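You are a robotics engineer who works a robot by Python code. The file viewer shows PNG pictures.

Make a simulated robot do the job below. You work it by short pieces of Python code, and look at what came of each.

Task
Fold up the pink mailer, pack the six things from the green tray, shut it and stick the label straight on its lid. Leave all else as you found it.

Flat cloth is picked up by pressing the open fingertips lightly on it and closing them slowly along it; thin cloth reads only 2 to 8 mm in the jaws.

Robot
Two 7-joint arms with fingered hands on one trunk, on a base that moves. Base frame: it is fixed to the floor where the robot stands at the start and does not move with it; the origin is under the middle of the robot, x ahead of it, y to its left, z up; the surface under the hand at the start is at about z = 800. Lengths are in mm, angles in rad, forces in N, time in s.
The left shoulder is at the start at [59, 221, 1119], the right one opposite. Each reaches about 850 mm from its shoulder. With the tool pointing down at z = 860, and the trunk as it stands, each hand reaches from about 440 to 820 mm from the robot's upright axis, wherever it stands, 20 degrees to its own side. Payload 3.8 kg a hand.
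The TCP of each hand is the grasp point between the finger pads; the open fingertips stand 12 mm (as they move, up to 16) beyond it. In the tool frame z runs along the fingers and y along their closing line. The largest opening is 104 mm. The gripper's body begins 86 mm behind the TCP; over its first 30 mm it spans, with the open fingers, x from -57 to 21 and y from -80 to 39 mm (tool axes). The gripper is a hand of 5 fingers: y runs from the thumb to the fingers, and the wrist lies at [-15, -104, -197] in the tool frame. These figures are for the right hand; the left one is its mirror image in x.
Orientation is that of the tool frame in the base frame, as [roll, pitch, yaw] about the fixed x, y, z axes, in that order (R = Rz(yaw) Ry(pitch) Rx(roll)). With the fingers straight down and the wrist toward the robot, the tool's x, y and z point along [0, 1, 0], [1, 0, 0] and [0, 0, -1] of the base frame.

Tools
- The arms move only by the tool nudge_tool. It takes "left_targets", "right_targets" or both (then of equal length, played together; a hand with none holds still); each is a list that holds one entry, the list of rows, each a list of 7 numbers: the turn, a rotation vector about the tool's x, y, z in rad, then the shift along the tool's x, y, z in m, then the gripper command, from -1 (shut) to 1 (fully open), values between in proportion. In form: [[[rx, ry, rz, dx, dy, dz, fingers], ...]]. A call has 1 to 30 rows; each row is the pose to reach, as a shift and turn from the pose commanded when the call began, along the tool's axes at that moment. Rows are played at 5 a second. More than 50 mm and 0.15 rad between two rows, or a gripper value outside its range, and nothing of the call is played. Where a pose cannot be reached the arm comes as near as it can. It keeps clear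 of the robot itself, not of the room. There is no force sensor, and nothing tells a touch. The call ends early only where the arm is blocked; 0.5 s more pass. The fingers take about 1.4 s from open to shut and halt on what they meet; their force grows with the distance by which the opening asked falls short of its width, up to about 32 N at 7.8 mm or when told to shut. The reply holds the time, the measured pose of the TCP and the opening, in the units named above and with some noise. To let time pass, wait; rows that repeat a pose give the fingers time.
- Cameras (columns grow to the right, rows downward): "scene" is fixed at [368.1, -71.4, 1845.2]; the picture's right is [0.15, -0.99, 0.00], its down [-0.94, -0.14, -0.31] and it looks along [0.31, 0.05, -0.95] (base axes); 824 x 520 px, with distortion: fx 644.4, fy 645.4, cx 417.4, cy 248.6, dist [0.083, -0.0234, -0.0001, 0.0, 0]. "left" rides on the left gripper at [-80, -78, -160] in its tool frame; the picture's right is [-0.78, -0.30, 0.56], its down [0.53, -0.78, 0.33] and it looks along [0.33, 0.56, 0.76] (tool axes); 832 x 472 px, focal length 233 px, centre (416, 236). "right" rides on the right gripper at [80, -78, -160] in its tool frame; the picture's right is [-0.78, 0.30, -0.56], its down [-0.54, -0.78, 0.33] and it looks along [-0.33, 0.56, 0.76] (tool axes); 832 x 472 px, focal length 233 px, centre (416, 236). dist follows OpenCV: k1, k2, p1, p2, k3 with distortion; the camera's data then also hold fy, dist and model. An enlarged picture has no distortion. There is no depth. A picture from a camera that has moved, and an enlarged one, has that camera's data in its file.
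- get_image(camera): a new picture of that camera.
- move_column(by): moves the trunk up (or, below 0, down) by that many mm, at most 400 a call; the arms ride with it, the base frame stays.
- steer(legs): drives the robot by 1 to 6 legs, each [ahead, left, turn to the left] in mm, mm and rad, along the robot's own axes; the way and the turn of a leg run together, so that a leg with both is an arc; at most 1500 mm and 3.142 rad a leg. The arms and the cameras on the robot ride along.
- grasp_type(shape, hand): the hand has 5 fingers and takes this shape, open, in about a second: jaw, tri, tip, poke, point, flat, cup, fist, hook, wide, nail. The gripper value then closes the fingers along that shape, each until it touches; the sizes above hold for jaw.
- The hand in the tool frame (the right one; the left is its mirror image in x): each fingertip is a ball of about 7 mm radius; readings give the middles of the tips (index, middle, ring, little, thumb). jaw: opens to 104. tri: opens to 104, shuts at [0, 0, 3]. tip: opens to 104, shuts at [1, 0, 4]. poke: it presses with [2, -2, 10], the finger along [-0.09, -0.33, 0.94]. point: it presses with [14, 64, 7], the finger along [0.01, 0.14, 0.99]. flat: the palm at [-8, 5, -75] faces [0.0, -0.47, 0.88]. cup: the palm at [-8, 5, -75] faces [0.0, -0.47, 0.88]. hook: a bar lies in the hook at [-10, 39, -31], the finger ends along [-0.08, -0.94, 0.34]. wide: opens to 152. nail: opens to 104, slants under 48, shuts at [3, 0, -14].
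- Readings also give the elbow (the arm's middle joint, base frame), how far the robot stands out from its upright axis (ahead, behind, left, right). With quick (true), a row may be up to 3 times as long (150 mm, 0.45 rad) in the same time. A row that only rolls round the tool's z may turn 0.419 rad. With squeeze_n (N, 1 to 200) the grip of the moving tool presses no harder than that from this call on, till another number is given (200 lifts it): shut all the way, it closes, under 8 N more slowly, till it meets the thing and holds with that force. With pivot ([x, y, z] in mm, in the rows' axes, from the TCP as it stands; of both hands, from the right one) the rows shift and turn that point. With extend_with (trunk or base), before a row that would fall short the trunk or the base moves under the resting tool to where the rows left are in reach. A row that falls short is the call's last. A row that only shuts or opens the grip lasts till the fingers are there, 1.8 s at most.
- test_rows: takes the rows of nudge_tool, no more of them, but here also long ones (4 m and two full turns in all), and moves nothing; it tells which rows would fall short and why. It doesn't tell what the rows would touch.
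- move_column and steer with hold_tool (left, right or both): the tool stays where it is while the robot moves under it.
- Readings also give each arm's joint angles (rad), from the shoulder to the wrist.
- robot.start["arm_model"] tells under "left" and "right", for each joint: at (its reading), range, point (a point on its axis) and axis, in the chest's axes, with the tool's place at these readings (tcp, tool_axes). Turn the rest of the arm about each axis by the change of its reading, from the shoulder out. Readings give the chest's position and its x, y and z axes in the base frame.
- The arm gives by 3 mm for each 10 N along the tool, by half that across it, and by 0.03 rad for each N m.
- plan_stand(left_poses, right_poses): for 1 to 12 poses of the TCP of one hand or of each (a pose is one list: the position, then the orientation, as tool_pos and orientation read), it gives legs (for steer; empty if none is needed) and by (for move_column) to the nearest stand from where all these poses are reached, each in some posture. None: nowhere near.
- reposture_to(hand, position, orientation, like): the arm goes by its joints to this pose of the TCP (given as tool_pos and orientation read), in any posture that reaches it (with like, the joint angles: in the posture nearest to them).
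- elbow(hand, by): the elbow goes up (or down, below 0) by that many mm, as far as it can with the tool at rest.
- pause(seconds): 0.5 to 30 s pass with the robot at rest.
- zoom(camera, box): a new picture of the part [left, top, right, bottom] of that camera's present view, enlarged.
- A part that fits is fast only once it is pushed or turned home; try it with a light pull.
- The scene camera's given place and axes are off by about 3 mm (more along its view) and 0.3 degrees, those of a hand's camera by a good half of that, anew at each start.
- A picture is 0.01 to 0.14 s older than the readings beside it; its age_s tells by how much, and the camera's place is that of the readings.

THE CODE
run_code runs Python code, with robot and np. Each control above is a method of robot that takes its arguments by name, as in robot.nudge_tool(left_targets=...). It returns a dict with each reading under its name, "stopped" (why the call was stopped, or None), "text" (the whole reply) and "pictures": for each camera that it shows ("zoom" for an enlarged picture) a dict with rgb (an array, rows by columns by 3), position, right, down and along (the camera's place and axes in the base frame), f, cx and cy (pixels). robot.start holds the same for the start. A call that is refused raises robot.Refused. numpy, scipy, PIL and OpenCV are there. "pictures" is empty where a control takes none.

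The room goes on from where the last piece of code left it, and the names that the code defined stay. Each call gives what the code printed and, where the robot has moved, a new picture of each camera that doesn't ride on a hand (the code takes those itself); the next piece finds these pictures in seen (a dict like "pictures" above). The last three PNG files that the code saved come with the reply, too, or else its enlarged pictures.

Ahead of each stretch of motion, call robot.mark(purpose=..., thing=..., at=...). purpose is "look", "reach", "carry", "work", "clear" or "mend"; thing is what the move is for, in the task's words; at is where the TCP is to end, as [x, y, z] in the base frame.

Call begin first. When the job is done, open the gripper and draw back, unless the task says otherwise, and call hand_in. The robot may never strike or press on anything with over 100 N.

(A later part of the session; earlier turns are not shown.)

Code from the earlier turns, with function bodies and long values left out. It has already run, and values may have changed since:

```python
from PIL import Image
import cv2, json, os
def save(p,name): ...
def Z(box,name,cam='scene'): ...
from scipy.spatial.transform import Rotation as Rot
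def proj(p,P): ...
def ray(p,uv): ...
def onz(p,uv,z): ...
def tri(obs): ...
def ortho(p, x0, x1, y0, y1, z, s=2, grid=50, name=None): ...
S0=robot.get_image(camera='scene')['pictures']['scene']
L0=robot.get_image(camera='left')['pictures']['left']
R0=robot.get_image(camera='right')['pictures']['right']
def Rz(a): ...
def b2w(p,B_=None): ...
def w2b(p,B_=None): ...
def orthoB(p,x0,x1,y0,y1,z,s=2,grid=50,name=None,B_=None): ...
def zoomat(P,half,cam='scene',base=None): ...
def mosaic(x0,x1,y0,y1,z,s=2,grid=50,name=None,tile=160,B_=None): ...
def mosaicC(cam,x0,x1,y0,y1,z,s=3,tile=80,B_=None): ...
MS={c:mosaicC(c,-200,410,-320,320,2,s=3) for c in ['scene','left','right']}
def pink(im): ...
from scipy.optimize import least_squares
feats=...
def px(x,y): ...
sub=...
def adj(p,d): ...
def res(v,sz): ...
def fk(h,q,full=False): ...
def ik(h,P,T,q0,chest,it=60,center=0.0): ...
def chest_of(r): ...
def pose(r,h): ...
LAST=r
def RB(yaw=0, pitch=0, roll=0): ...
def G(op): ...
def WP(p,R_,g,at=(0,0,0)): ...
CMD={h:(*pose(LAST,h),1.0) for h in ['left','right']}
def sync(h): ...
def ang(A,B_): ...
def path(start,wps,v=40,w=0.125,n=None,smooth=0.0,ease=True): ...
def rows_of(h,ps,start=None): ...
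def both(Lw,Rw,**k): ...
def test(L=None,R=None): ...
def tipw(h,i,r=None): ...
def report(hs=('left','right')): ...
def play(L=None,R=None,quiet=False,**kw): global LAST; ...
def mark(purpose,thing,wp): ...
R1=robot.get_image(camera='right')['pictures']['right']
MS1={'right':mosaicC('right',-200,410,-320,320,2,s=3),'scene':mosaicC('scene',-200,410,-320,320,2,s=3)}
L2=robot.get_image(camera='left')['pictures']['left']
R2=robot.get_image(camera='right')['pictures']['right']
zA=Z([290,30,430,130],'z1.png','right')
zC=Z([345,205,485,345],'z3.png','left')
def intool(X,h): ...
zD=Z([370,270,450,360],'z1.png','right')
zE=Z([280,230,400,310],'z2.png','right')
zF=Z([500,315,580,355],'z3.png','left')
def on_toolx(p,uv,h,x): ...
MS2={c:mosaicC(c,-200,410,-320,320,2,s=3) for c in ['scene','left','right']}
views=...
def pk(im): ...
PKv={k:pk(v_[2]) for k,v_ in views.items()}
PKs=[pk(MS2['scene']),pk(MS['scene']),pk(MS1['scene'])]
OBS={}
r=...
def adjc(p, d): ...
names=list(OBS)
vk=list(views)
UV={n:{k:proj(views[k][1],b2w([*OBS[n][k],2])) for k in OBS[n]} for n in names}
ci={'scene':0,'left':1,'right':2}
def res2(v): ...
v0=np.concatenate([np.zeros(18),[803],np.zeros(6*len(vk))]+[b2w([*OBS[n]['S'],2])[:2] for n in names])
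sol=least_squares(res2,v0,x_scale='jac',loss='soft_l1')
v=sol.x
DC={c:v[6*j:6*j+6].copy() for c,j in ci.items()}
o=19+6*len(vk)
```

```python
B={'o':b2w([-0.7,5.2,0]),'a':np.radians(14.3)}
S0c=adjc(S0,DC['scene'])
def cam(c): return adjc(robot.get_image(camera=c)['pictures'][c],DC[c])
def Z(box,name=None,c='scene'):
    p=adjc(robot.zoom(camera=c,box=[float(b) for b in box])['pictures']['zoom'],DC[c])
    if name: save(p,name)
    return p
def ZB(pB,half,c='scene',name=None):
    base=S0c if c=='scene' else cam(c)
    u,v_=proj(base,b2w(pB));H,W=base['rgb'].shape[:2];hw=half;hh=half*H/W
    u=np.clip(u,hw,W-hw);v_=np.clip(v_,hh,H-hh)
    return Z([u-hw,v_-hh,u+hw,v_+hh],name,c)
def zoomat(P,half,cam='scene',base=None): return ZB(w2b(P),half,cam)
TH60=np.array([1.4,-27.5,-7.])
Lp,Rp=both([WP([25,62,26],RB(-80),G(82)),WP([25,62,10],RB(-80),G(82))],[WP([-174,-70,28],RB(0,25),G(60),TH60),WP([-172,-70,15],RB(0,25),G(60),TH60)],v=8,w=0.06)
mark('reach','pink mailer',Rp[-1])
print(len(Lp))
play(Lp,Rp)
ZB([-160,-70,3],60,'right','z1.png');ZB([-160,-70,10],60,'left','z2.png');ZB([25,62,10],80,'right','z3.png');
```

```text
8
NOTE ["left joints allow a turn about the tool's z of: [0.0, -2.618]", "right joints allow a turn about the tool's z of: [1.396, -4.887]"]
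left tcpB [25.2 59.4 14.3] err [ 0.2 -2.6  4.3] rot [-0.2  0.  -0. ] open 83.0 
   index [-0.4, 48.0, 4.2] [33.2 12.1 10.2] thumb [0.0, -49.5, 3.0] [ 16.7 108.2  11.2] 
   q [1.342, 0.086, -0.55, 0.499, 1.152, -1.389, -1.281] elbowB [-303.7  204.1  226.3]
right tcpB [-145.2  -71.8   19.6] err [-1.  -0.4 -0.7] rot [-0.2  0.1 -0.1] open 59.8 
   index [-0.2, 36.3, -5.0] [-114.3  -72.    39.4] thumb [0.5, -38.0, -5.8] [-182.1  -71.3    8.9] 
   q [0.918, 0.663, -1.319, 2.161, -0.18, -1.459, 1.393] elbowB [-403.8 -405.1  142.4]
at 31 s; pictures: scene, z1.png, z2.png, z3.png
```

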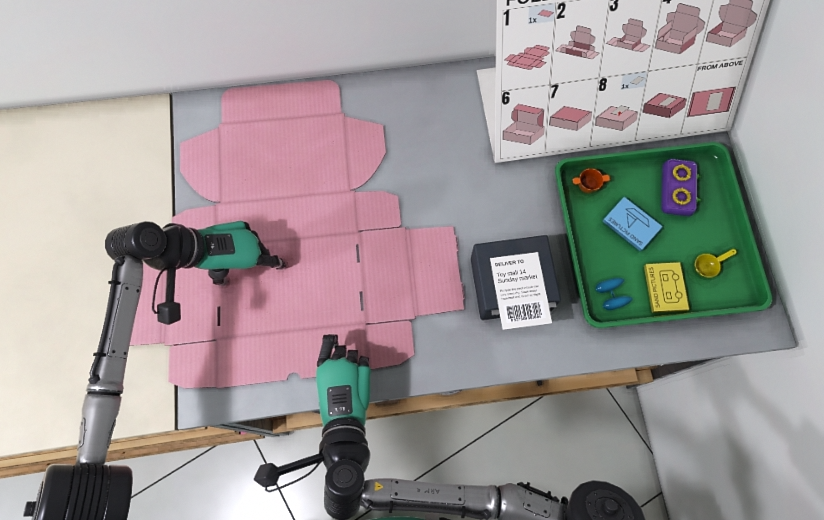

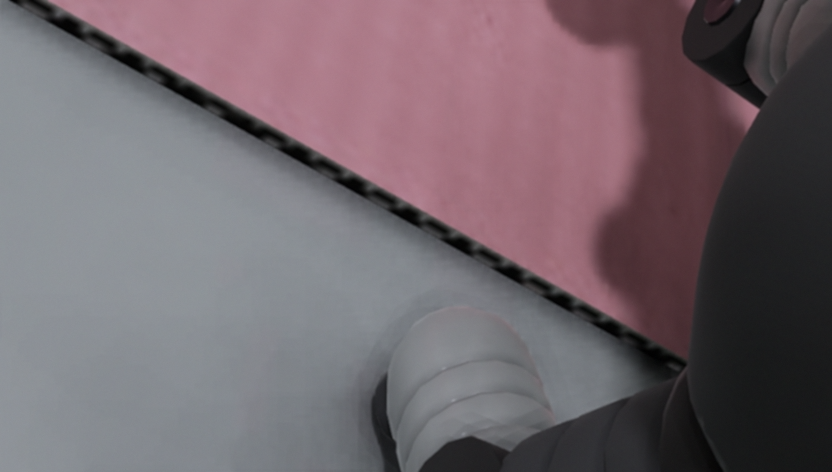

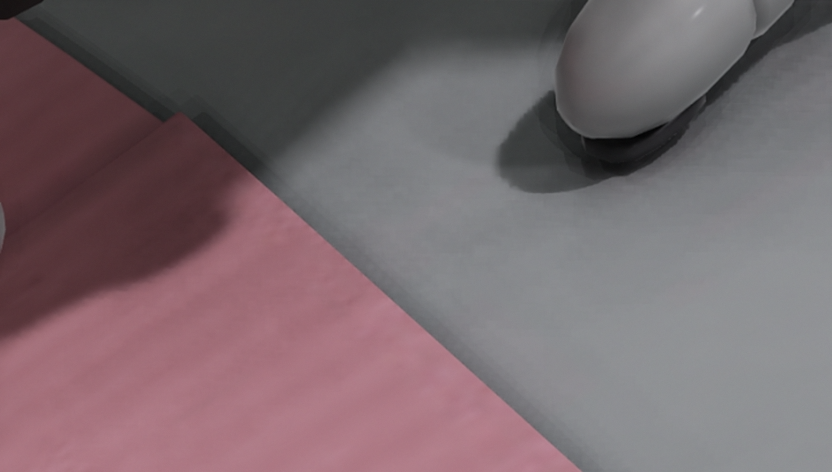

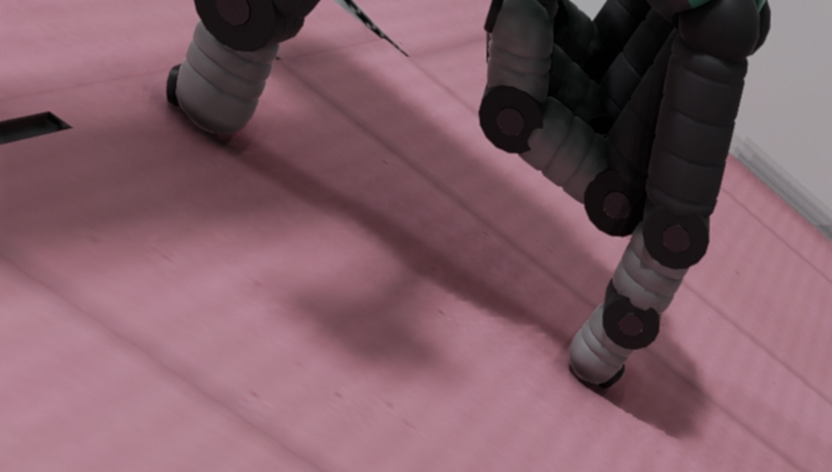

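```python
sync('right')
THR=np.array(LAST['right_fingertips'][4])
zt=Z([360,270,470,370],'z3.png','right')
Rp=path(CMD['right'],[WP([-172,-71,7.0],RB(0,25),G(60),THR),WP([-157,-71,7.0],RB(0,25),G(60),THR)],v=6)
mark('work','front wall of the mailer',Rp[-1])
play(R=Rp)
ZB([-160,-70,3],60,'right','z1.png');ZB([-160,-70,10],60,'left','z2.png');
```

```text
NOTE ["right joints allow a turn about the tool's z of: [1.396, -4.712]"]
right tcpB [-119.4  -70.8   19.2] err [0.7 0.7 1.4] rot [0.2 0.3 0. ] open 60.4 
   index [-0.2, 36.3, -5.0] [-88.5 -71.   38.9] thumb [0.6, -38.7, -6.6] [-157.3  -70.2    9. ] 
   q [0.937, 0.641, -1.29, 2.086, -0.141, -1.401, 1.375] elbowB [-397.6 -399.6  145.3]
at 32 s; pictures: scene, z3.png, z1.png, z2.png
```

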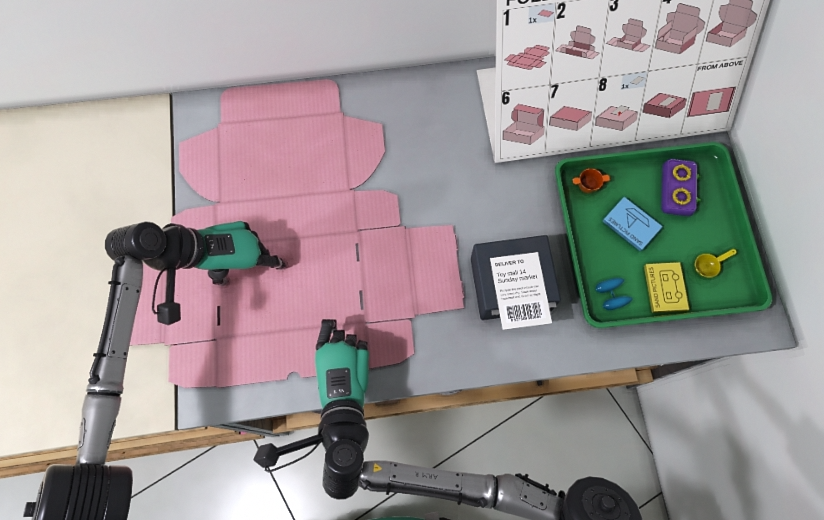

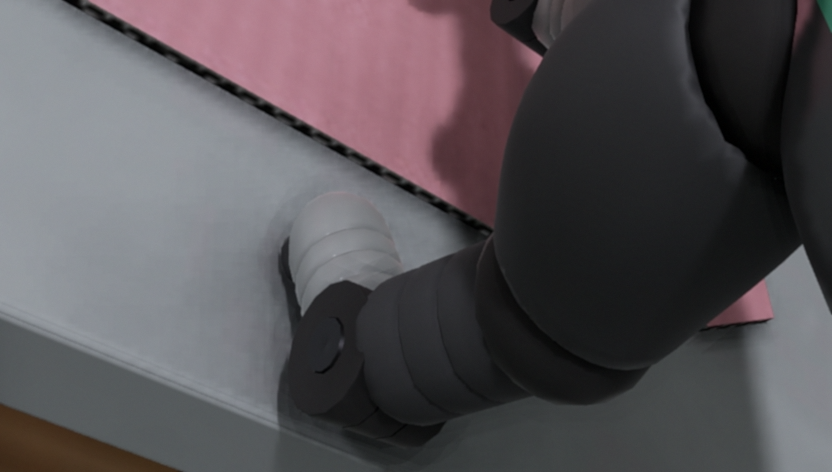

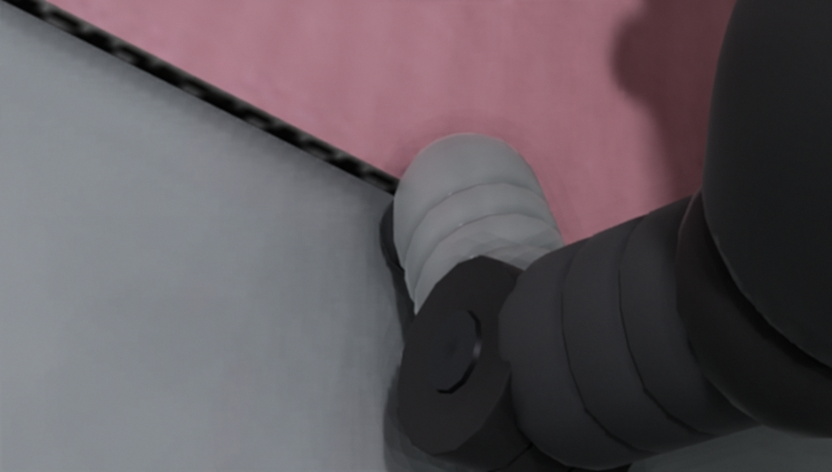

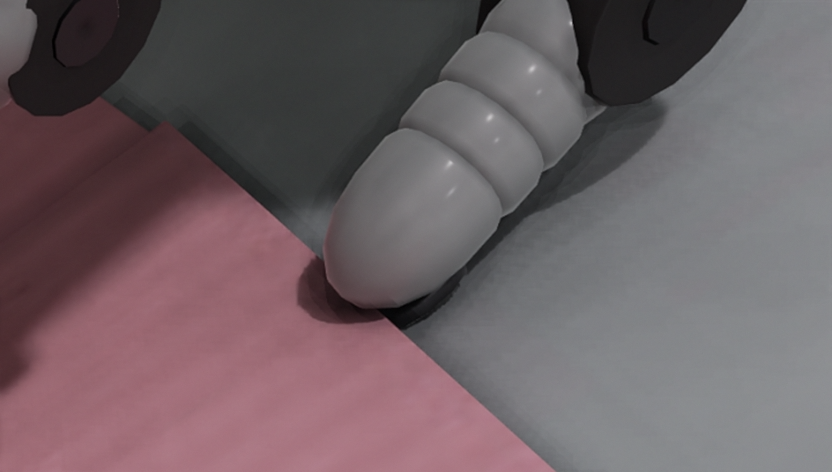

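```python
Rp=path(CMD['right'],[WP([-156,-71,12],RB(0,25),G(60),THR),WP([-153.5,-71,22],RB(0,25),G(60),THR)],v=4)
mark('work','front wall of the mailer',Rp[-1])
play(R=Rp)
ZB([-160,-70,12],70,'right','z1.png');ZB([-160,-70,15],70,'left','z2.png');
```

```text
NOTE ["right joints allow a turn about the tool's z of: [1.396, -4.538]"]
right tcpB [-116.1  -71.6   34.4] err [ 0.5 -0.1  1.6] rot [ 0.1 -0.  -0. ] open 60.4 
   index [-0.2, 36.3, -5.0] [-85.3 -71.9  54.3] thumb [0.3, -37.7, -5.7] [-152.7  -71.3   23.6] 
   q [0.953, 0.641, -1.265, 2.101, -0.115, -1.417, 1.353] elbowB [-394.6 -399.9  147.9]
at 34 s; pictures: scene, z1.png, z2.png
```

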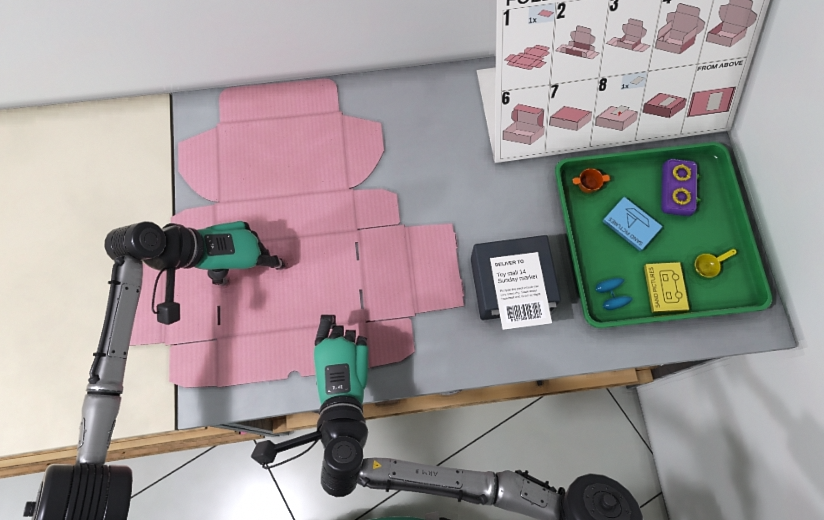

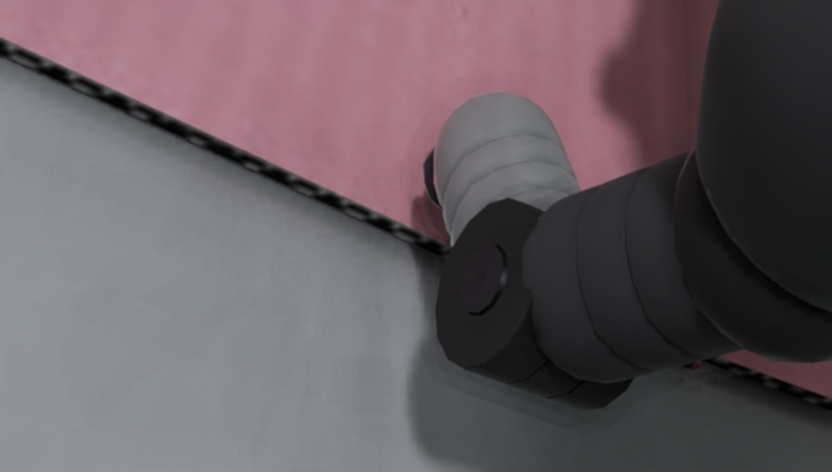

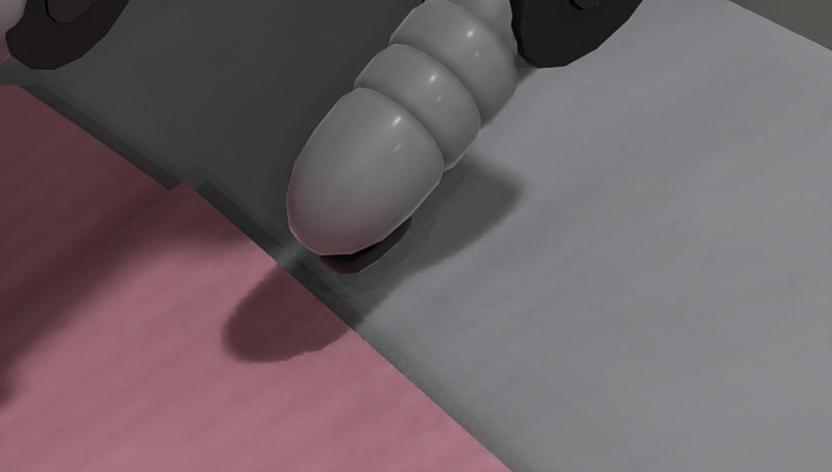

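```python
# ---- model of the mailer -------------------------------------------------
HX,HY,HW=79.3,123.3,78.3
def mir(poly,s): return [(x,s*y) for x,y in poly]
notch=[(-157.8,10.5),(-152,8.5),(-147.3,3),(-147.3,-3),(-152,-8.5),(-157.8,-10.5)]
PAN={'base':(None,None,None,[(HX,HY),(HX,-HY),(-HX,-HY),(-HX,HY)]),
 'front':('base',(-HX,0),(-1,0),[(-HX,120.8),(-157.8,120.8)]+notch+[(-157.8,-120.8),(-HX,-120.8)]),
 'back':('base',(HX,0),(1,0),[(HX,120.8),(157.5,120.8),(157.5,-120.8),(HX,-120.8)]),
 'lid':('back',(157.5,0),(1,0),[(157.5,112.7),(312.8,112.7),(312.8,-112.7),(157.5,-112.7)]),
 'tuck':('lid',(312.8,0),(1,0),[(312.8,107.8),(366,107.8),(375,105.5),(382,98.5),(384.7,89),(384.7,-89),(382,-98.5),(375,-105.5),(366,-107.8),(312.8,-107.8)])}
for s,k in ((1,'L'),(-1,'R')):
    PAN['ef'+k]=('front',(0,s*120.8),(0,s),mir([(-82.5,120.8),(-82.5,191),(-86,195),(-139.7,195),(-152,170),(-155.3,120.8)],s))
    PAN['eb'+k]=('back',(0,s*120.8),(0,s),mir([(82.5,120.8),(82.5,191),(86,195),(139.7,195),(152,170),(155.3,120.8)],s))
    PAN['o'+k]=('base',(0,s*HY),(0,s),mir([(80.5,HY),(80.5,201.8),(-80.5,201.8),(-80.5,HY)],s))
    PAN['s'+k]=('o'+k,(0,s*201.8),(0,s),mir([(76.5,201.8),(76.5,208.2),(-76.5,208.2),(-76.5,201.8)],s))
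    PAN['i'+k]=('s'+k,(0,s*208.2),(0,s),mir([(76.5,208.2),(73.5,284.5),(57,284.5),(54,288),(29.5,288),(26.5,284.5),(-26.5,284.5),(-29.5,288),(-54,288),(-57,284.5),(-73.5,284.5),(-76.5,208.2)],s))
    PAN['w'+k]=('lid',(0,s*112.7),(0,s),mir([(159.7,112.7),(162,124),(167,135.5),(176,147),(188.5,158.5),(205,170),(225.5,181.2),(281.5,181.2),(306,112.7)],s))
ZM=1.5
def frames(A):
    F={'base':(np.eye(3),np.array([0,0,ZM]))}
    for n,(par,h,d,_) in PAN.items():
        if par is None: continue
        ax=np.cross([*d,0],[0,0,1.]);Ri=Rot.from_rotvec(ax*np.radians(A.get(n,0))).as_matrix();h3=np.array([*h,0.])
        Rp_,tp=F[par];F[n]=(Rp_@Ri,Rp_@(h3-Ri@h3)+tp)
    return F
def ppt(A,n,x,y,z=0):
    R_,t=frames(A)[n];return R_@np.array([x,y,z],float)+t
def overlay(p,A,name=None,B_=None,zs=(1.5,),col=(0,255,255),only=None):
    im=p['rgb'].copy();F=frames(A)
    for n,(par,h,d,poly) in PAN.items():
        if only and n not in only: continue
        for z in zs:
            P=np.array([[x,y,z] for x,y in poly+poly[:1]])@F[n][0].T+F[n][1]
            P=np.vstack([np.linspace(a,b,8) for a,b in zip(P,P[1:])]);W=b2w(P,B_)
            ok=(W-p['position'])@p['along']>15;uv=proj(p,W)
            for i in range(len(uv)-1):
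                if ok[i] and ok[i+1] and np.abs(uv[i:i+2]).max()<4000:
                    cv2.line(im,tuple((uv[i]*8).astype(int)),tuple((uv[i+1]*8).astype(int)),col,1,cv2.LINE_AA,3)
    if name: Image.fromarray(im).save(name)
    return im
def fitbox(pics,A,free=(),panels=None,pose_free=True,reach=6,it=3,verbose=True):
    # fits the outline (pink against anything else) by searching along the edge normals
    from scipy.ndimage import map_coordinates
    B_=dict(B);A=dict(A);pm=[cv2.GaussianBlur(np.clip(pink(p['rgb']),0.05,0.2).astype(np.float32),(0,0),1) for p in pics]
    S=[]
    for n,(par,h,d,poly) in PAN.items():
        if panels and n not in panels: continue
        P=np.array(poly+poly[:1],float);c=P[:-1].mean(0)
        for a,b in zip(P,P[1:]):
            L=np.linalg.norm(b-a)
            if L<14: continue
            t=(b-a)/L;nn=np.array([t[1],-t[0]]);nn*=np.sign(nn@((a+b)/2-c))
            for u in np.arange(4,L-3,5): S.append((n,a+t*u,t,nn))
    def geo(v):
        Bq={'o':B['o']+np.r_[v[0],v[1],0],'a':B['a']+v[2]/200};Aq=dict(A)
        for i,k in enumerate(free): Aq[k]=A.get(k,0)+v[3+i]
        F=frames(Aq);f=lambda d:b2w(np.array([F[n][0]@np.r_[q+d[0]*t+d[1]*nn,1.5 if True else 0]+F[n][1] for n,q,t,nn in S]),Bq)
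        return Bq,Aq,f
    v=np.zeros(3+len(free))
    for k in range(it):
        Bq,Aq,f=geo(v);W0,Wt,Wn=f((0,0)),f((1,0)),f((0,1));M=[]
        for p,im in zip(pics,pm):
            u0,ut,un=proj(p,W0),proj(p,Wt),proj(p,Wn);t=ut-u0;sc=p['f']/((W0-p['position'])@p['along']);t/=np.linalg.norm(t,axis=1)[:,None]
            nn=np.c_[t[:,1],-t[:,0]];nn*=np.sign((nn*(un-u0)).sum(1))[:,None]
            rr=np.linspace(-1,1,61)*max(2.5,reach/(1+k));Q=u0[:,None]+nn[:,None]*rr[None,:,None]*sc[:,None,None]
            val=map_coordinates(im,[Q[...,1],Q[...,0]],order=1,cval=np.nan);g=-np.gradient(val,axis=1)
            ok=np.isfinite(val).all(1)&(sc>0)&(val[:,0]>0.17)&(val[:,-1]<0.08)
            j=np.nanargmin(np.where(np.isfinite(val),np.abs(val-0.125),9),axis=1)
            M.append((ok,Q[np.arange(len(j)),j],nn,sc))
        def rs(v):
            W=geo(v)[2]((0,0));out=[]
            for p,(ok,q,nn,sc) in zip(pics,M): out.append((((proj(p,W)-q)*nn).sum(1)/sc)[ok])
            out.append(v[:3]*(0.02 if pose_free else 100));out.append(v[3:]*0.01);return np.concatenate(out)
        s_=least_squares(rs,v,loss='soft_l1',f_scale=0.5);v=s_.x
    Bq,Aq,_=geo(v)
    if verbose: print('shift in B',(Bq['o']-B['o'])@Rz(B['a']),'angle',round(np.degrees(Bq['a']),2),{k:round(Aq[k],1) for k in free},'n',len(s_.fun),'med',np.median(np.abs(s_.fun)).round(2))
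    return Bq,Aq
ZS=lambda name=None: Z([90,60,490,410],name)
A={}
p=ZS();B,A=fitbox([p],A,reach=14,it=4)
overlay(p,A,'o1.png')
zR=Z([370,290,450,360],'z1.png','right');zL=ZB(w2b(tipw('right',4))+[-8,0,5],70,'left','z2.png')
```

```text
shift in B [ 3.9 -0.3  0. ] angle 15.02 {} n 314 med 0.83
at 34 s; pictures: o1.png, z1.png, z2.png
```

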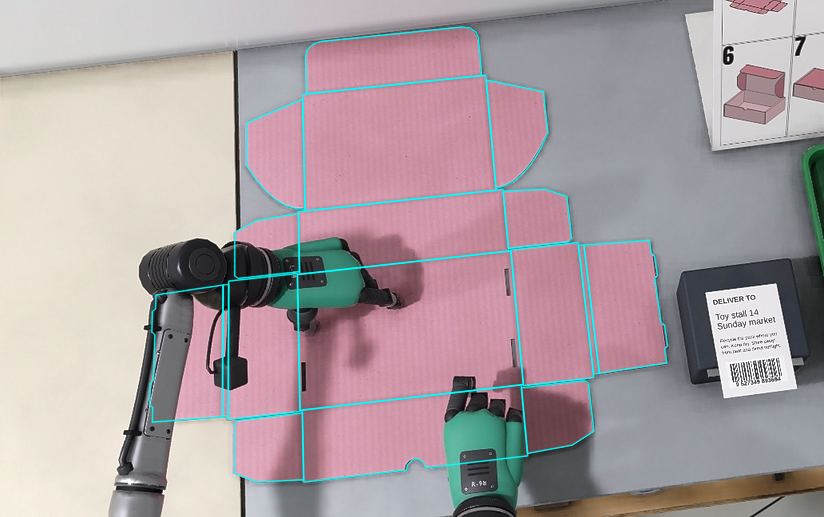

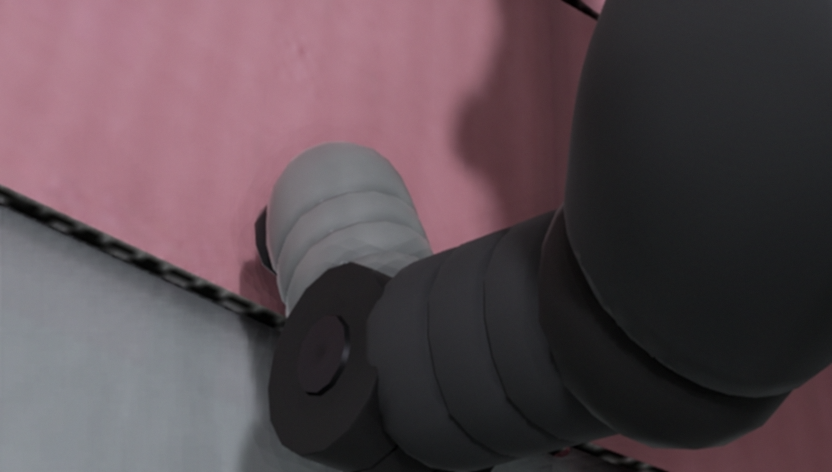

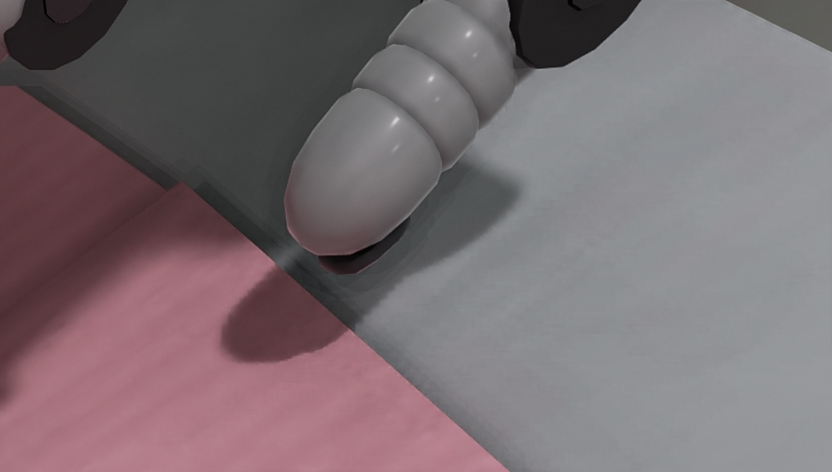

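```python
report()
P,T=pose(LAST,'right')
X,e=tri([(zR,(340,205)),(zL,(352,185))]);print('ball',intool(X,'right'),w2b(X),e)
X2,e=tri([(zR,(322,354)),(zL,(588,-20))]);print('IP',intool(X2,'right'),w2b(X2),e)
print(on_toolx(zR,(322,354),'right',9.5),on_toolx(zR,(340,205),'right',0.5))
X3,e=tri([(zR,(266,208)),(zL,(352,272))]);print('nail corner',w2b(X3)-w2b(X),e)
X3,e=tri([(zR,(272,272)),(zL,(409,222))]);print('nail rear corner',w2b(X3)-w2b(X),e)
pl=cam('left');pr=cam('right');overlay(pl,A,'left.png');overlay(pr,A,'right.png')
ZB([33,12,8],45,'right','z1.png');
```

```text
left tcpB [22.  59.8 14.3] err [ 0.1 -2.2  4.3] rot [-0.2  0.  -0.1] open 81.2 
   index [-0.4, 48.0, 4.2] [29.3 12.3 10.2] thumb [0.0, -49.5, 3.0] [ 14.1 108.7  11.2] 
   q [1.342, 0.086, -0.55, 0.497, 1.154, -1.391, -1.283] elbowB [-305.   208.2  226.3]
right tcpB [-120.8  -69.8   34.4] err [ 0.5 -0.1  1.6] rot [ 0.1 -0.  -0. ] open 60.4 
   index [-0.2, 36.3, -5.0] [-90.1 -70.4  54.3] thumb [0.3, -37.7, -5.7] [-157.4  -69.    23.6] 
   q [0.953, 0.641, -1.265, 2.101, -0.115, -1.417, 1.353] elbowB [-403.5 -394.5  147.9]
ball [ -0.3 -38.1  -7.9] [-158.7  -69.6   25.5] [0. 0.]
IP [  4.3 -54.8 -24.1] [-180.6  -64.7   33.1] [0.4 0.4]
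[  9.5 -56.7 -33.2] [  0.5 -38.5  -9.5]
nail corner [ 2.   4.2 -8. ] [0.1 0.1]
nail rear corner [-5.2  2.6 -7.7] [0.1 0.1]
at 34 s; pictures: left.png, right.png, z1.png
```

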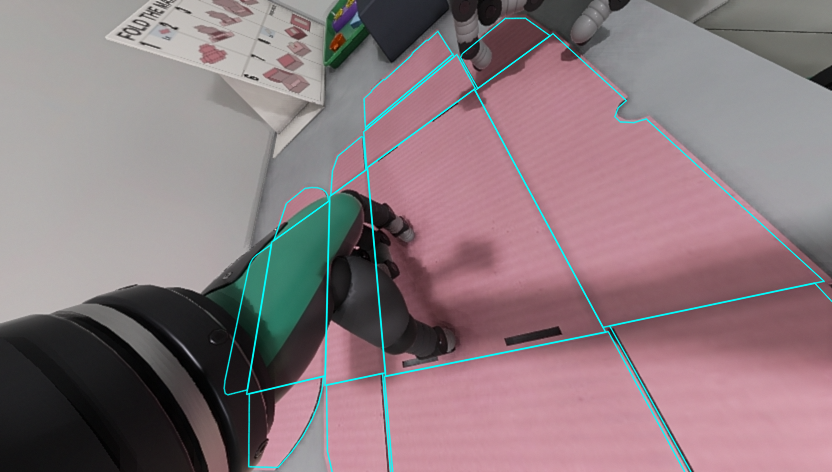

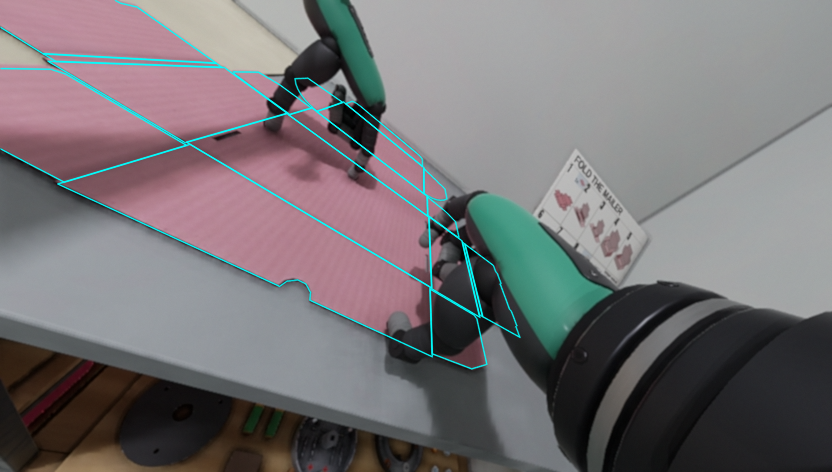

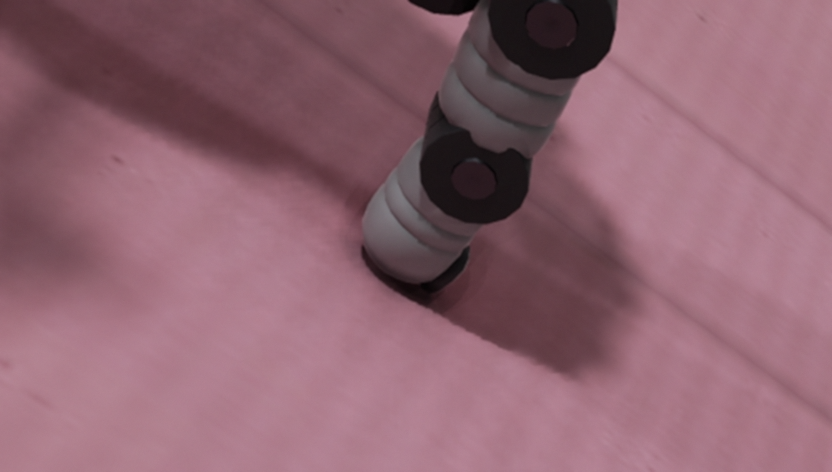

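```python
THR=np.array([0.4,-37.7,-5.7]);NR=THR+[0,0,8.3]
Lp,Rp=both([WP([20,58,21],RB(-80),G(86)),WP([8,54,21],RB(-80),1),WP([8,54,17],RB(-80),1)],[WP([-168,-50,8],RB(0,25),G(60),NR),WP([-167,-45,3],RB(0,25),G(60),NR)],v=8,w=0.06)
Lp2=path(Lp[-1],[WP([8,54,5.5],RB(-80),1)],n=3)
Rp2=path(Rp[-1],[WP([-165,-45,-3],RB(0,25),G(60),NR)],n=3)
Rp3=path(Rp2[-1],[WP([-153,-45,-3],RB(0,25),G(60),NR)],n=4)
mark('mend','front wall of the mailer',Rp3[-1])
play(Lp+Lp2,Rp+Rp2+Rp3)
p=ZS();fitbox([p],A)
ZB([-160,-45,5],60,'right','z1.png');ZB([-160,-45,5],60,'left','z2.png');ZB([10,54,5],90,'right','z3.png');
```

```text
NOTE ["left joints allow a turn about the tool's z of: [0.175, -2.793]", "right joints allow a turn about the tool's z of: [1.396, -4.538]"]
left tcpB [ 7.9 53.1 11. ] err [-0.1 -0.9  5.5] rot [-0.  -0.5 -0.3] open 101.7 
   index [-0.5, 59.6, 2.4] [17.5 -5.7  8.7] thumb [1.3, -60.0, 0.9] [ -0.9 112.5  10. ] 
   q [1.234, 0.134, -0.553, 0.717, 1.134, -1.401, -1.175] elbowB [-321.5  221.9  199.3]
right tcpB [-120.   -45.4   19.5] err [-0.1  0.   4.2] rot [ 0.1  0.1 -0.1] open 60.3 
   index [-0.2, 36.3, -5.0] [-89.2 -45.7  39.3] thumb [0.8, -39.1, -6.2] [-158.1  -44.5    8.7] 
   q [0.953, 0.559, -1.304, 2.026, -0.152, -1.415, 1.367] elbowB [-397.1 -372.8  138.5]
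shift in B [2.4 0.2 0. ] angle 15.56 {} n 223 med 0.52
at 37 s; pictures: scene, z1.png, z2.png, z3.png
```

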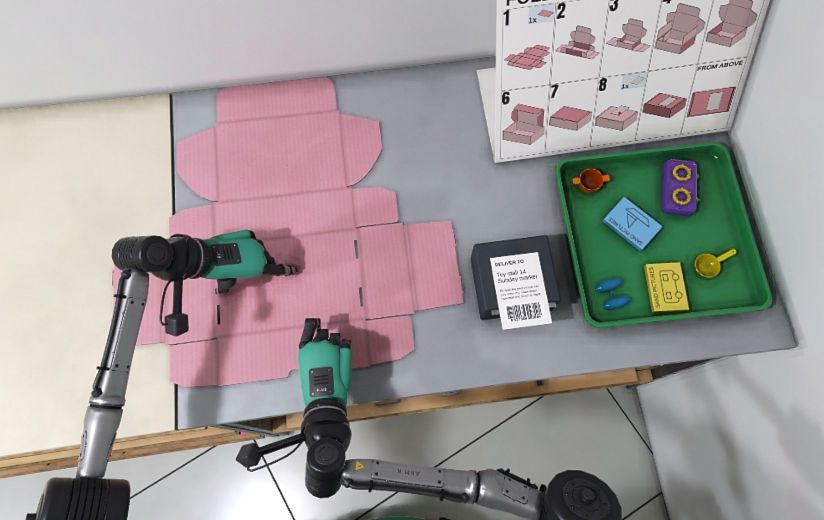

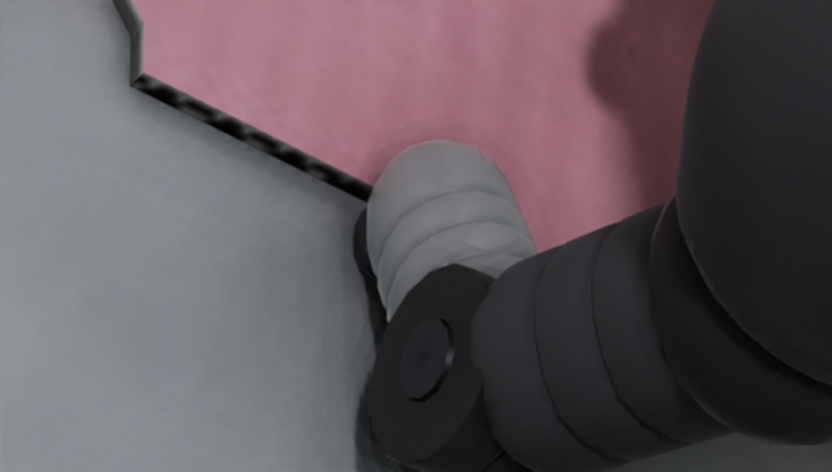

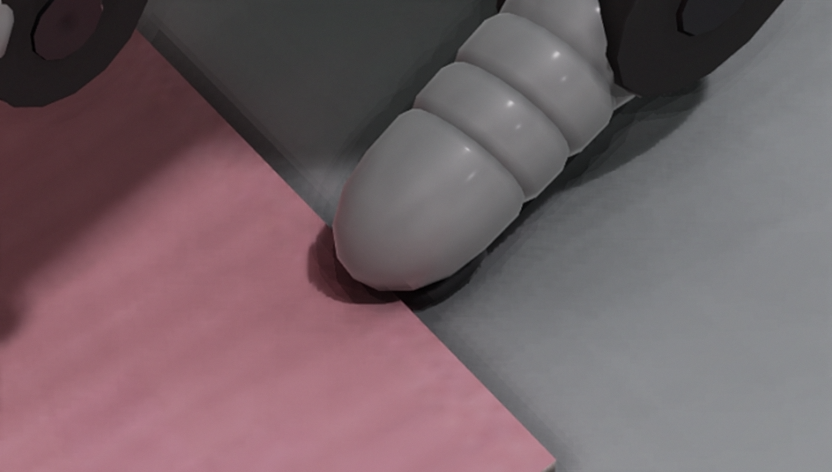

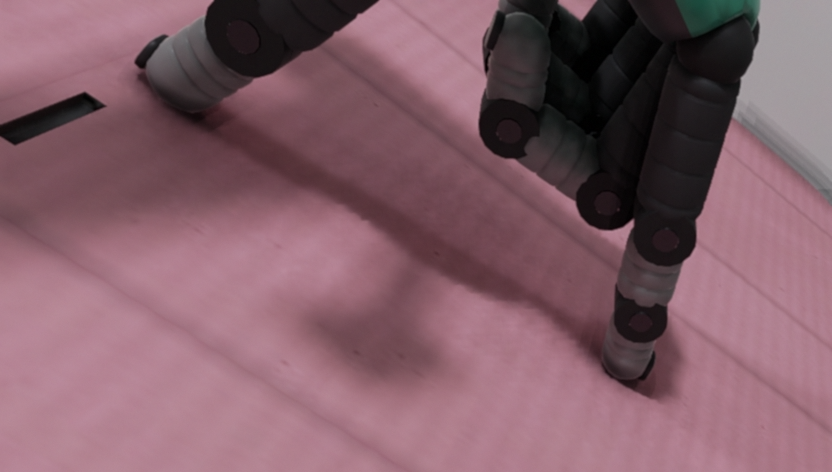

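```python
B,A=fitbox([p],A)
def arcF(th,r,y): return [-HX-r*np.cos(np.radians(th)),y,1+r*np.sin(np.radians(th))]
n0=w2b(CMD['right'][0]+CMD['right'][1]@NR);print(n0)
y0=n0[1]
Rp=path(CMD['right'],[WP(arcF(0,75.5,y0),RB(0,28),G(60),NR),WP(arcF(5,75,y0),RB(0,34),G(60),NR),WP(arcF(12,74.5,y0),RB(0,41),G(60),NR),WP(arcF(20,74,y0),RB(0,47),G(60),NR)],v=6,w=0.07)
test(R=Rp)
mark('work','front wall of the mailer',Rp[-1])
play(R=Rp)
ZB([-155,-45,25],70,'right','z1.png');ZB([-155,-45,25],70,'left','z2.png');
```

```text
shift in B [2.4 0.2 0. ] angle 15.56 {} n 223 med 0.52
[-155.8  -43.8   -3. ]
every row is in reach
right fingertips at the last pose, as now bent (base frame): [[533.0, 118.0, 888.0], [478.0, 94.0, 886.0], [475.0, 76.0, 889.0], [473.0, 64.0, 893.0], [482.0, 104.0, 832.0]]
NOTE ["right joints allow a turn about the tool's z of: [1.92, -2.094]"]
right tcpB [-124.   -45.3   57.6] err [ 1.  -1.1  1.9] rot [-0.  -0.1 -0. ] open 60.4 
   index [-0.2, 36.3, -5.0] [-103.   -45.5   87.6] thumb [0.3, -37.7, -5.8] [-154.   -45.    33.9] 
   q [0.911, 0.599, -1.429, 2.066, -0.654, -1.4, 1.545] elbowB [-416.9 -381.3  131.1]
at 41 s; pictures: scene, z1.png, z2.png
```

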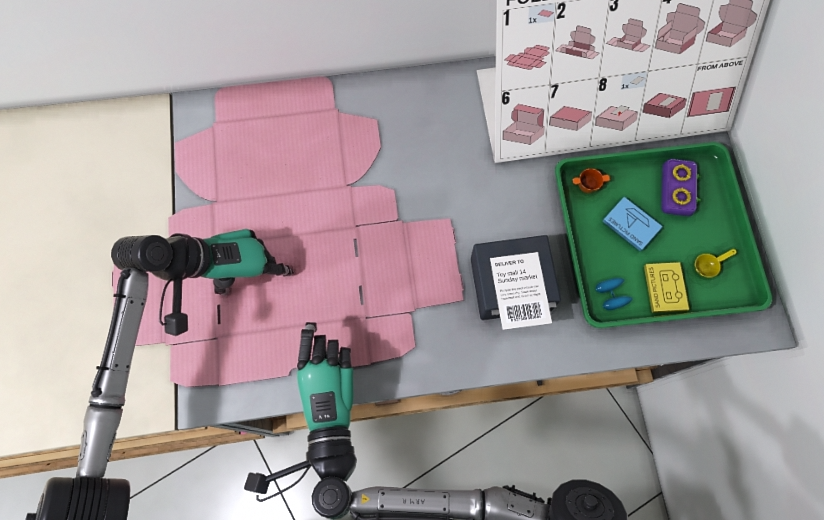

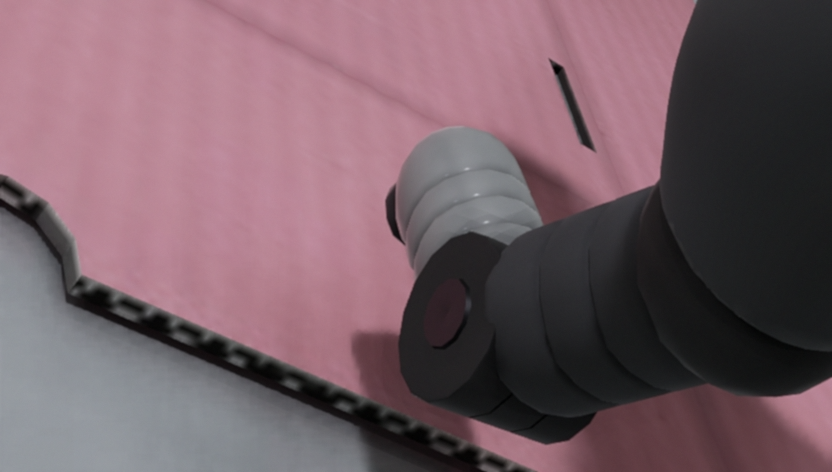

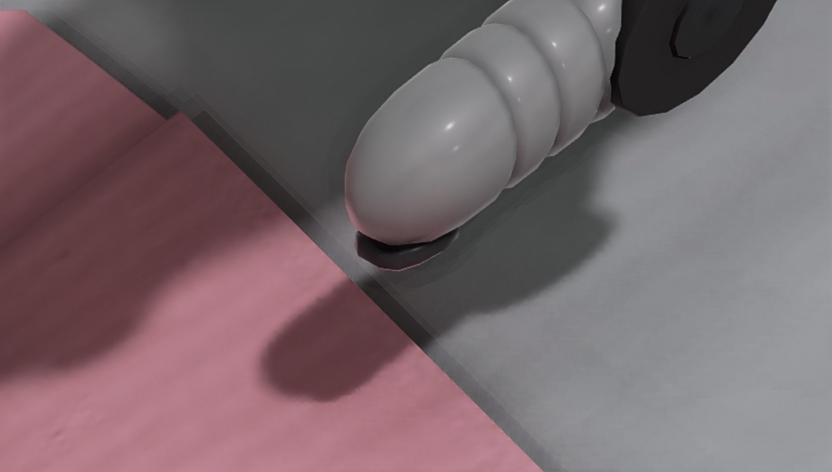

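```python
p=ZS();B,A=fitbox([p],A,reach=8)
report()
zr=Z([130,170,500,380],'z1.png','right');zl=Z([440,0,832,330],'z2.png','left')
print(fitbox([p,zr,zl],A,free=['front'])[1])
overlay(zr,A,'o1.png',zs=(1.5,-1.5),only=['front','base','efL','efR'])
ZB([-157,60,3],45,'right','z1.png')
ZB([-80,240,3],60,'right','z2.png');
```

```text
shift in B [ 1.8 -0.   0. ] angle 16.12 {} n 268 med 0.56
left tcpB [ 5.3 51.6 11. ] err [ 0.4 -2.1  5.5] rot [ 0.1 -0.4 -0.3] open 88.6 
   index [-1.3, 56.6, 1.8] [12.5 -4.5  9.2] thumb [-0.1, -58.6, 2.4] [ -3.6 109.5   8.6] 
   q [1.234, 0.136, -0.553, 0.719, 1.134, -1.405, -1.173] elbowB [-320.7  231.1  199.7]
right tcpB [-126.2  -44.    57.6] err [ 1.  -1.1  1.9] rot [-0.  -0.1 -0. ] open 60.4 
   index [-0.2, 36.3, -5.0] [-105.2  -44.4   87.6] thumb [0.3, -37.7, -5.8] [-156.2  -43.4   33.9] 
   q [0.911, 0.599, -1.429, 2.066, -0.654, -1.4, 1.545] elbowB [-422.4 -377.2  131.1]
shift in B [-0.8 -0.2  0. ] angle 16.2 {'front': np.float64(0.1)} n 481 med 0.45
{'front': np.float64(0.1379877402970613)}
at 48 s; pictures: o1.png, z1.png, z2.png
```

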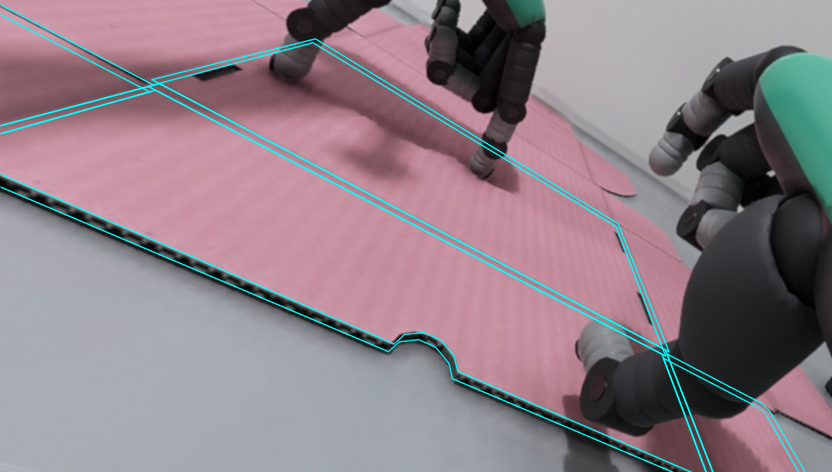

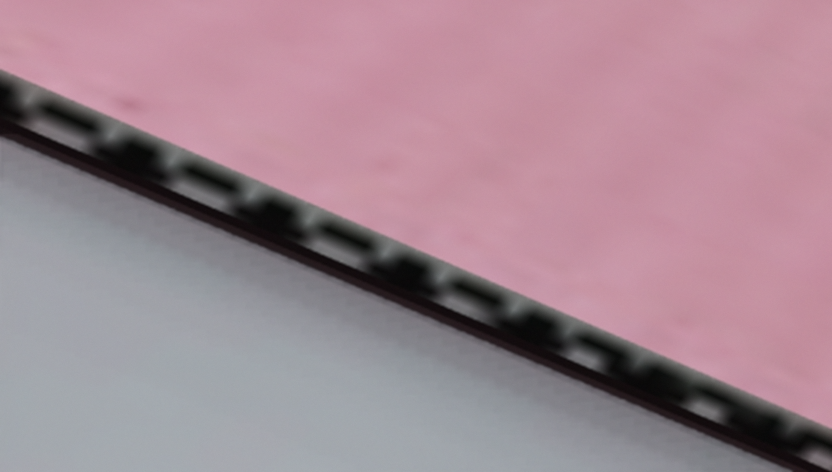

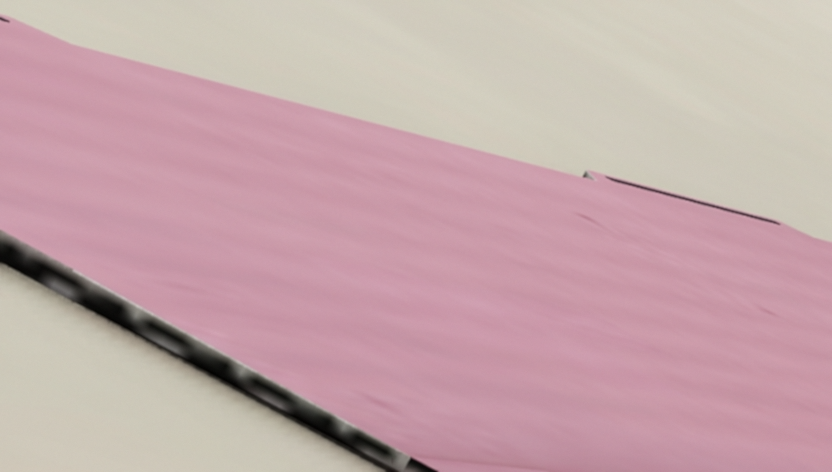

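```python
B,A=fitbox([p,zr,zl],A)
# counter's front edge and the dispenser in the present frame
pe=Z([160,370,520,440])
im=orthoB(cam('scene'),-260,-150,-400,330,0,s=1.6,name='o1.png')
l0=w2b(CMD['left'][0]);print(l0)
Lw=[(CMD['left'][0]+Rz(B['a'])@np.array([-76,0,1.5]),CMD['left'][1],1)]
Lp,Rp=both(Lw,[WP([-240,-55,30],RB(0,25),G(60),THR)],v=16,w=0.08)
test(Lp,Rp)
mark('work','pink mailer',Lp[-1])
play(Lp,Rp)
Bold=dict(B);B={'o':b2w([-76,0,0]),'a':B['a']}
p=Z([90,100,490,450]);Bq,_=fitbox([p],A,reach=14,it=4);overlay(p,A,'o2.png',B_=Bq);
```

```text
shift in B [-0.8 -0.2  0. ] angle 16.2 {} n 482 med 0.44
[ 5.8 53.9  5.5]
every row is in reach
left fingertips at the last pose, as now bent (base frame): [[559.0, 173.0, 805.0], [545.0, 226.0, 856.0], [557.0, 236.0, 864.0], [568.0, 242.0, 871.0], [512.0, 269.0, 808.0]]
right fingertips at the last pose, as now bent (base frame): [[472.0, 88.0, 862.0], [421.0, 64.0, 883.0], [420.0, 46.0, 889.0], [419.0, 35.0, 895.0], [406.0, 69.0, 831.0]]
NOTE ["left joints allow a turn about the tool's z of: [1.047, -2.793]", "right joints allow a turn about the tool's z of: [1.222, -5.061]"]
left tcpB [-70.2  53.4  12.1] err [-0.  -0.5  5.1] rot [-0.7 -0.6 -0. ] open 90.8 
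   index [-1.0, 51.0, 3.8] [-63.4   2.8   9. ] thumb [0.3, -60.3, 1.7] [-79.1 113.    9.6] 
   q [0.932, 0.314, -0.527, 1.325, 1.133, -1.477, -0.916] elbowB [-367.5  282.1  135. ]
right tcpB [-202.8  -54.    42.4] err [0.6 1.4 1.6] rot [0.2 0.  0. ] open 60.4 
   index [-0.2, 36.3, -5.0] [-172.   -54.2   62.2] thumb [0.3, -37.7, -5.8] [-239.4  -53.7   31.8] 
   q [0.867, 0.67, -1.332, 2.323, -0.229, -1.571, 1.367] elbowB [-435.9 -392.3  135.6]
shift in B [-3.4  0.8  0. ] angle 15.95 {} n 64 med 0.22
at 53 s; pictures: scene, o1.png, o2.png
```

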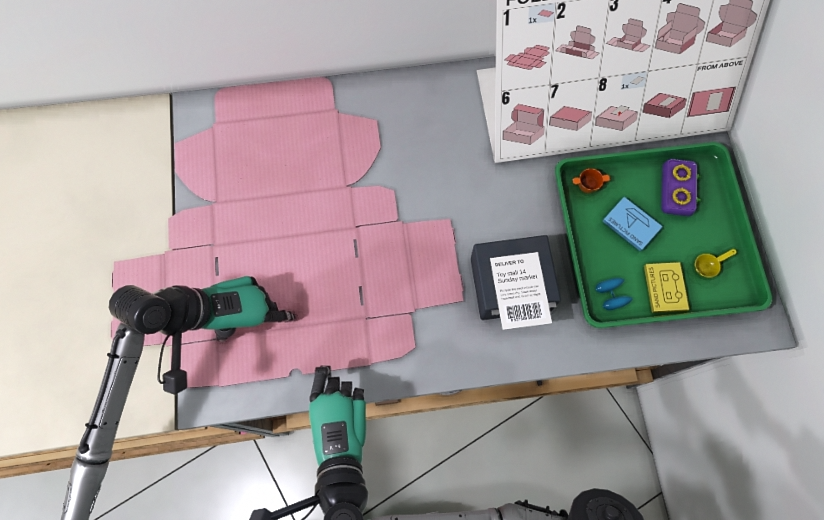

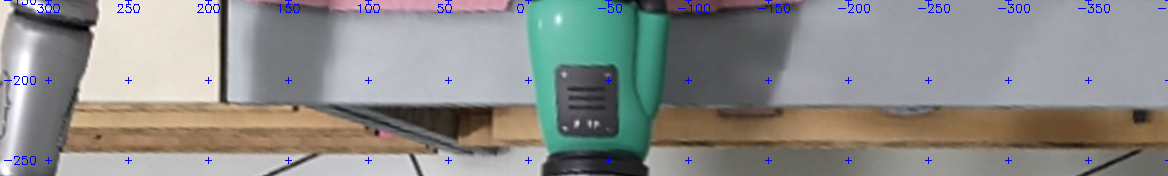

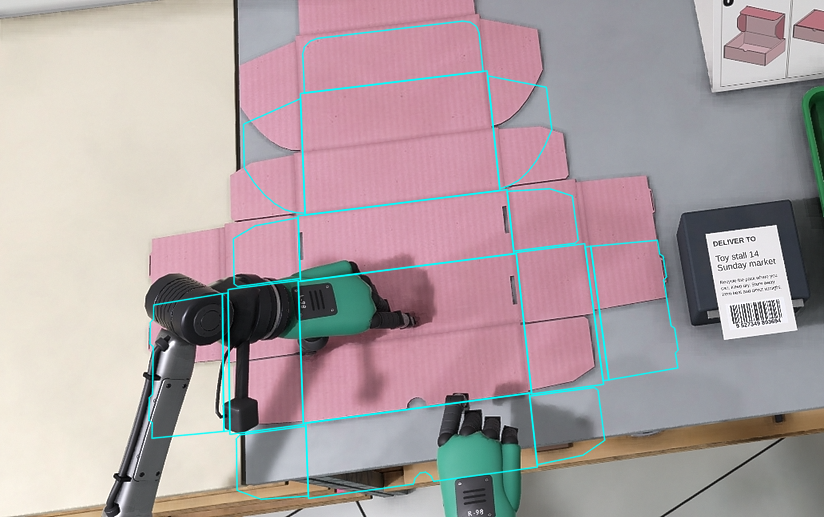

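```python
B=dict(Bold);p=ZS();B,A=fitbox([p],A)
IXL=np.array([-0.2,57.5,3.]);IXR=np.array([0.3,58.2,2.3])
CMD['right']=(CMD['right'][0]+np.array([0,0,1.5]),CMD['right'][1],CMD['right'][2]) # it has stood 1.5 mm above its aim
Lw=[WP([-66,58,35],RB(-78),1),WP([92,228,32],RB(-40,-3),1,IXL),WP([92,228,6],RB(-40,-3),1,IXL)]
Rw=[WP([-150,-90,70],RB(0,15),G(70)),WP([92,-228,36],RB(0,-6),1,IXR),WP([92,-228,6],RB(0,-6),1,IXR)]
Lp,Rp=both(Lw,Rw,v=32,smooth=0.4)
test(Lp,Rp)
mark('mend','pink mailer',Rp[-1])
play(Lp,Rp)
ZB([85,-228,5],70,'right','z1.png');ZB([85,228,5],70,'left','z2.png');
```

```text
shift in B [-0.2  0.4  0. ] angle 16.11 {} n 268 med 0.55
every row is in reach
left fingertips at the last pose, as now bent (base frame): [[639.0, 435.0, 807.0], [596.0, 464.0, 861.0], [599.0, 480.0, 869.0], [604.0, 491.0, 876.0], [542.0, 477.0, 814.0]]
right fingertips at the last pose, as now bent (base frame): [[754.0, -10.0, 815.0], [721.0, -29.0, 861.0], [723.0, -45.0, 870.0], [726.0, -55.0, 877.0], [682.0, -31.0, 824.0]]
NOTE ["left joints allow a turn about the tool's z of: [0.175, -2.094]", "right joints allow a turn about the tool's z of: [1.222, -0.873]"]
left tcpB [ 47.8 262.3  13.4] err [-0.4 -2.7  1.4] rot [-0.2  0.1 -0.2] open 97.7 
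   index [0.5, 57.9, 2.7] [ 92.2 225.4   7.8] thumb [-0.7, -59.1, 2.2] [  2.2 299.9  14.2] 
   q [1.147, 0.431, -0.384, 0.833, 0.96, -1.276, -0.735] elbowB [-340.5  321.1  188.5]
right tcpB [  35.2 -227.2   16.1] err [0.9 1.1 1.7] rot [-0.2 -0.1  0.1] open 97.6 
   index [0.8, 58.9, 2.3] [  93.6 -226.3    7.7] thumb [-0.2, -60.0, 2.0] [ -24.6 -227.4   20.3] 
   q [1.265, 0.534, -1.018, 1.15, 0.827, -1.169, 0.497] elbowB [-357.5 -363.9  211.3]
at 62 s; pictures: scene, z1.png, z2.png
```

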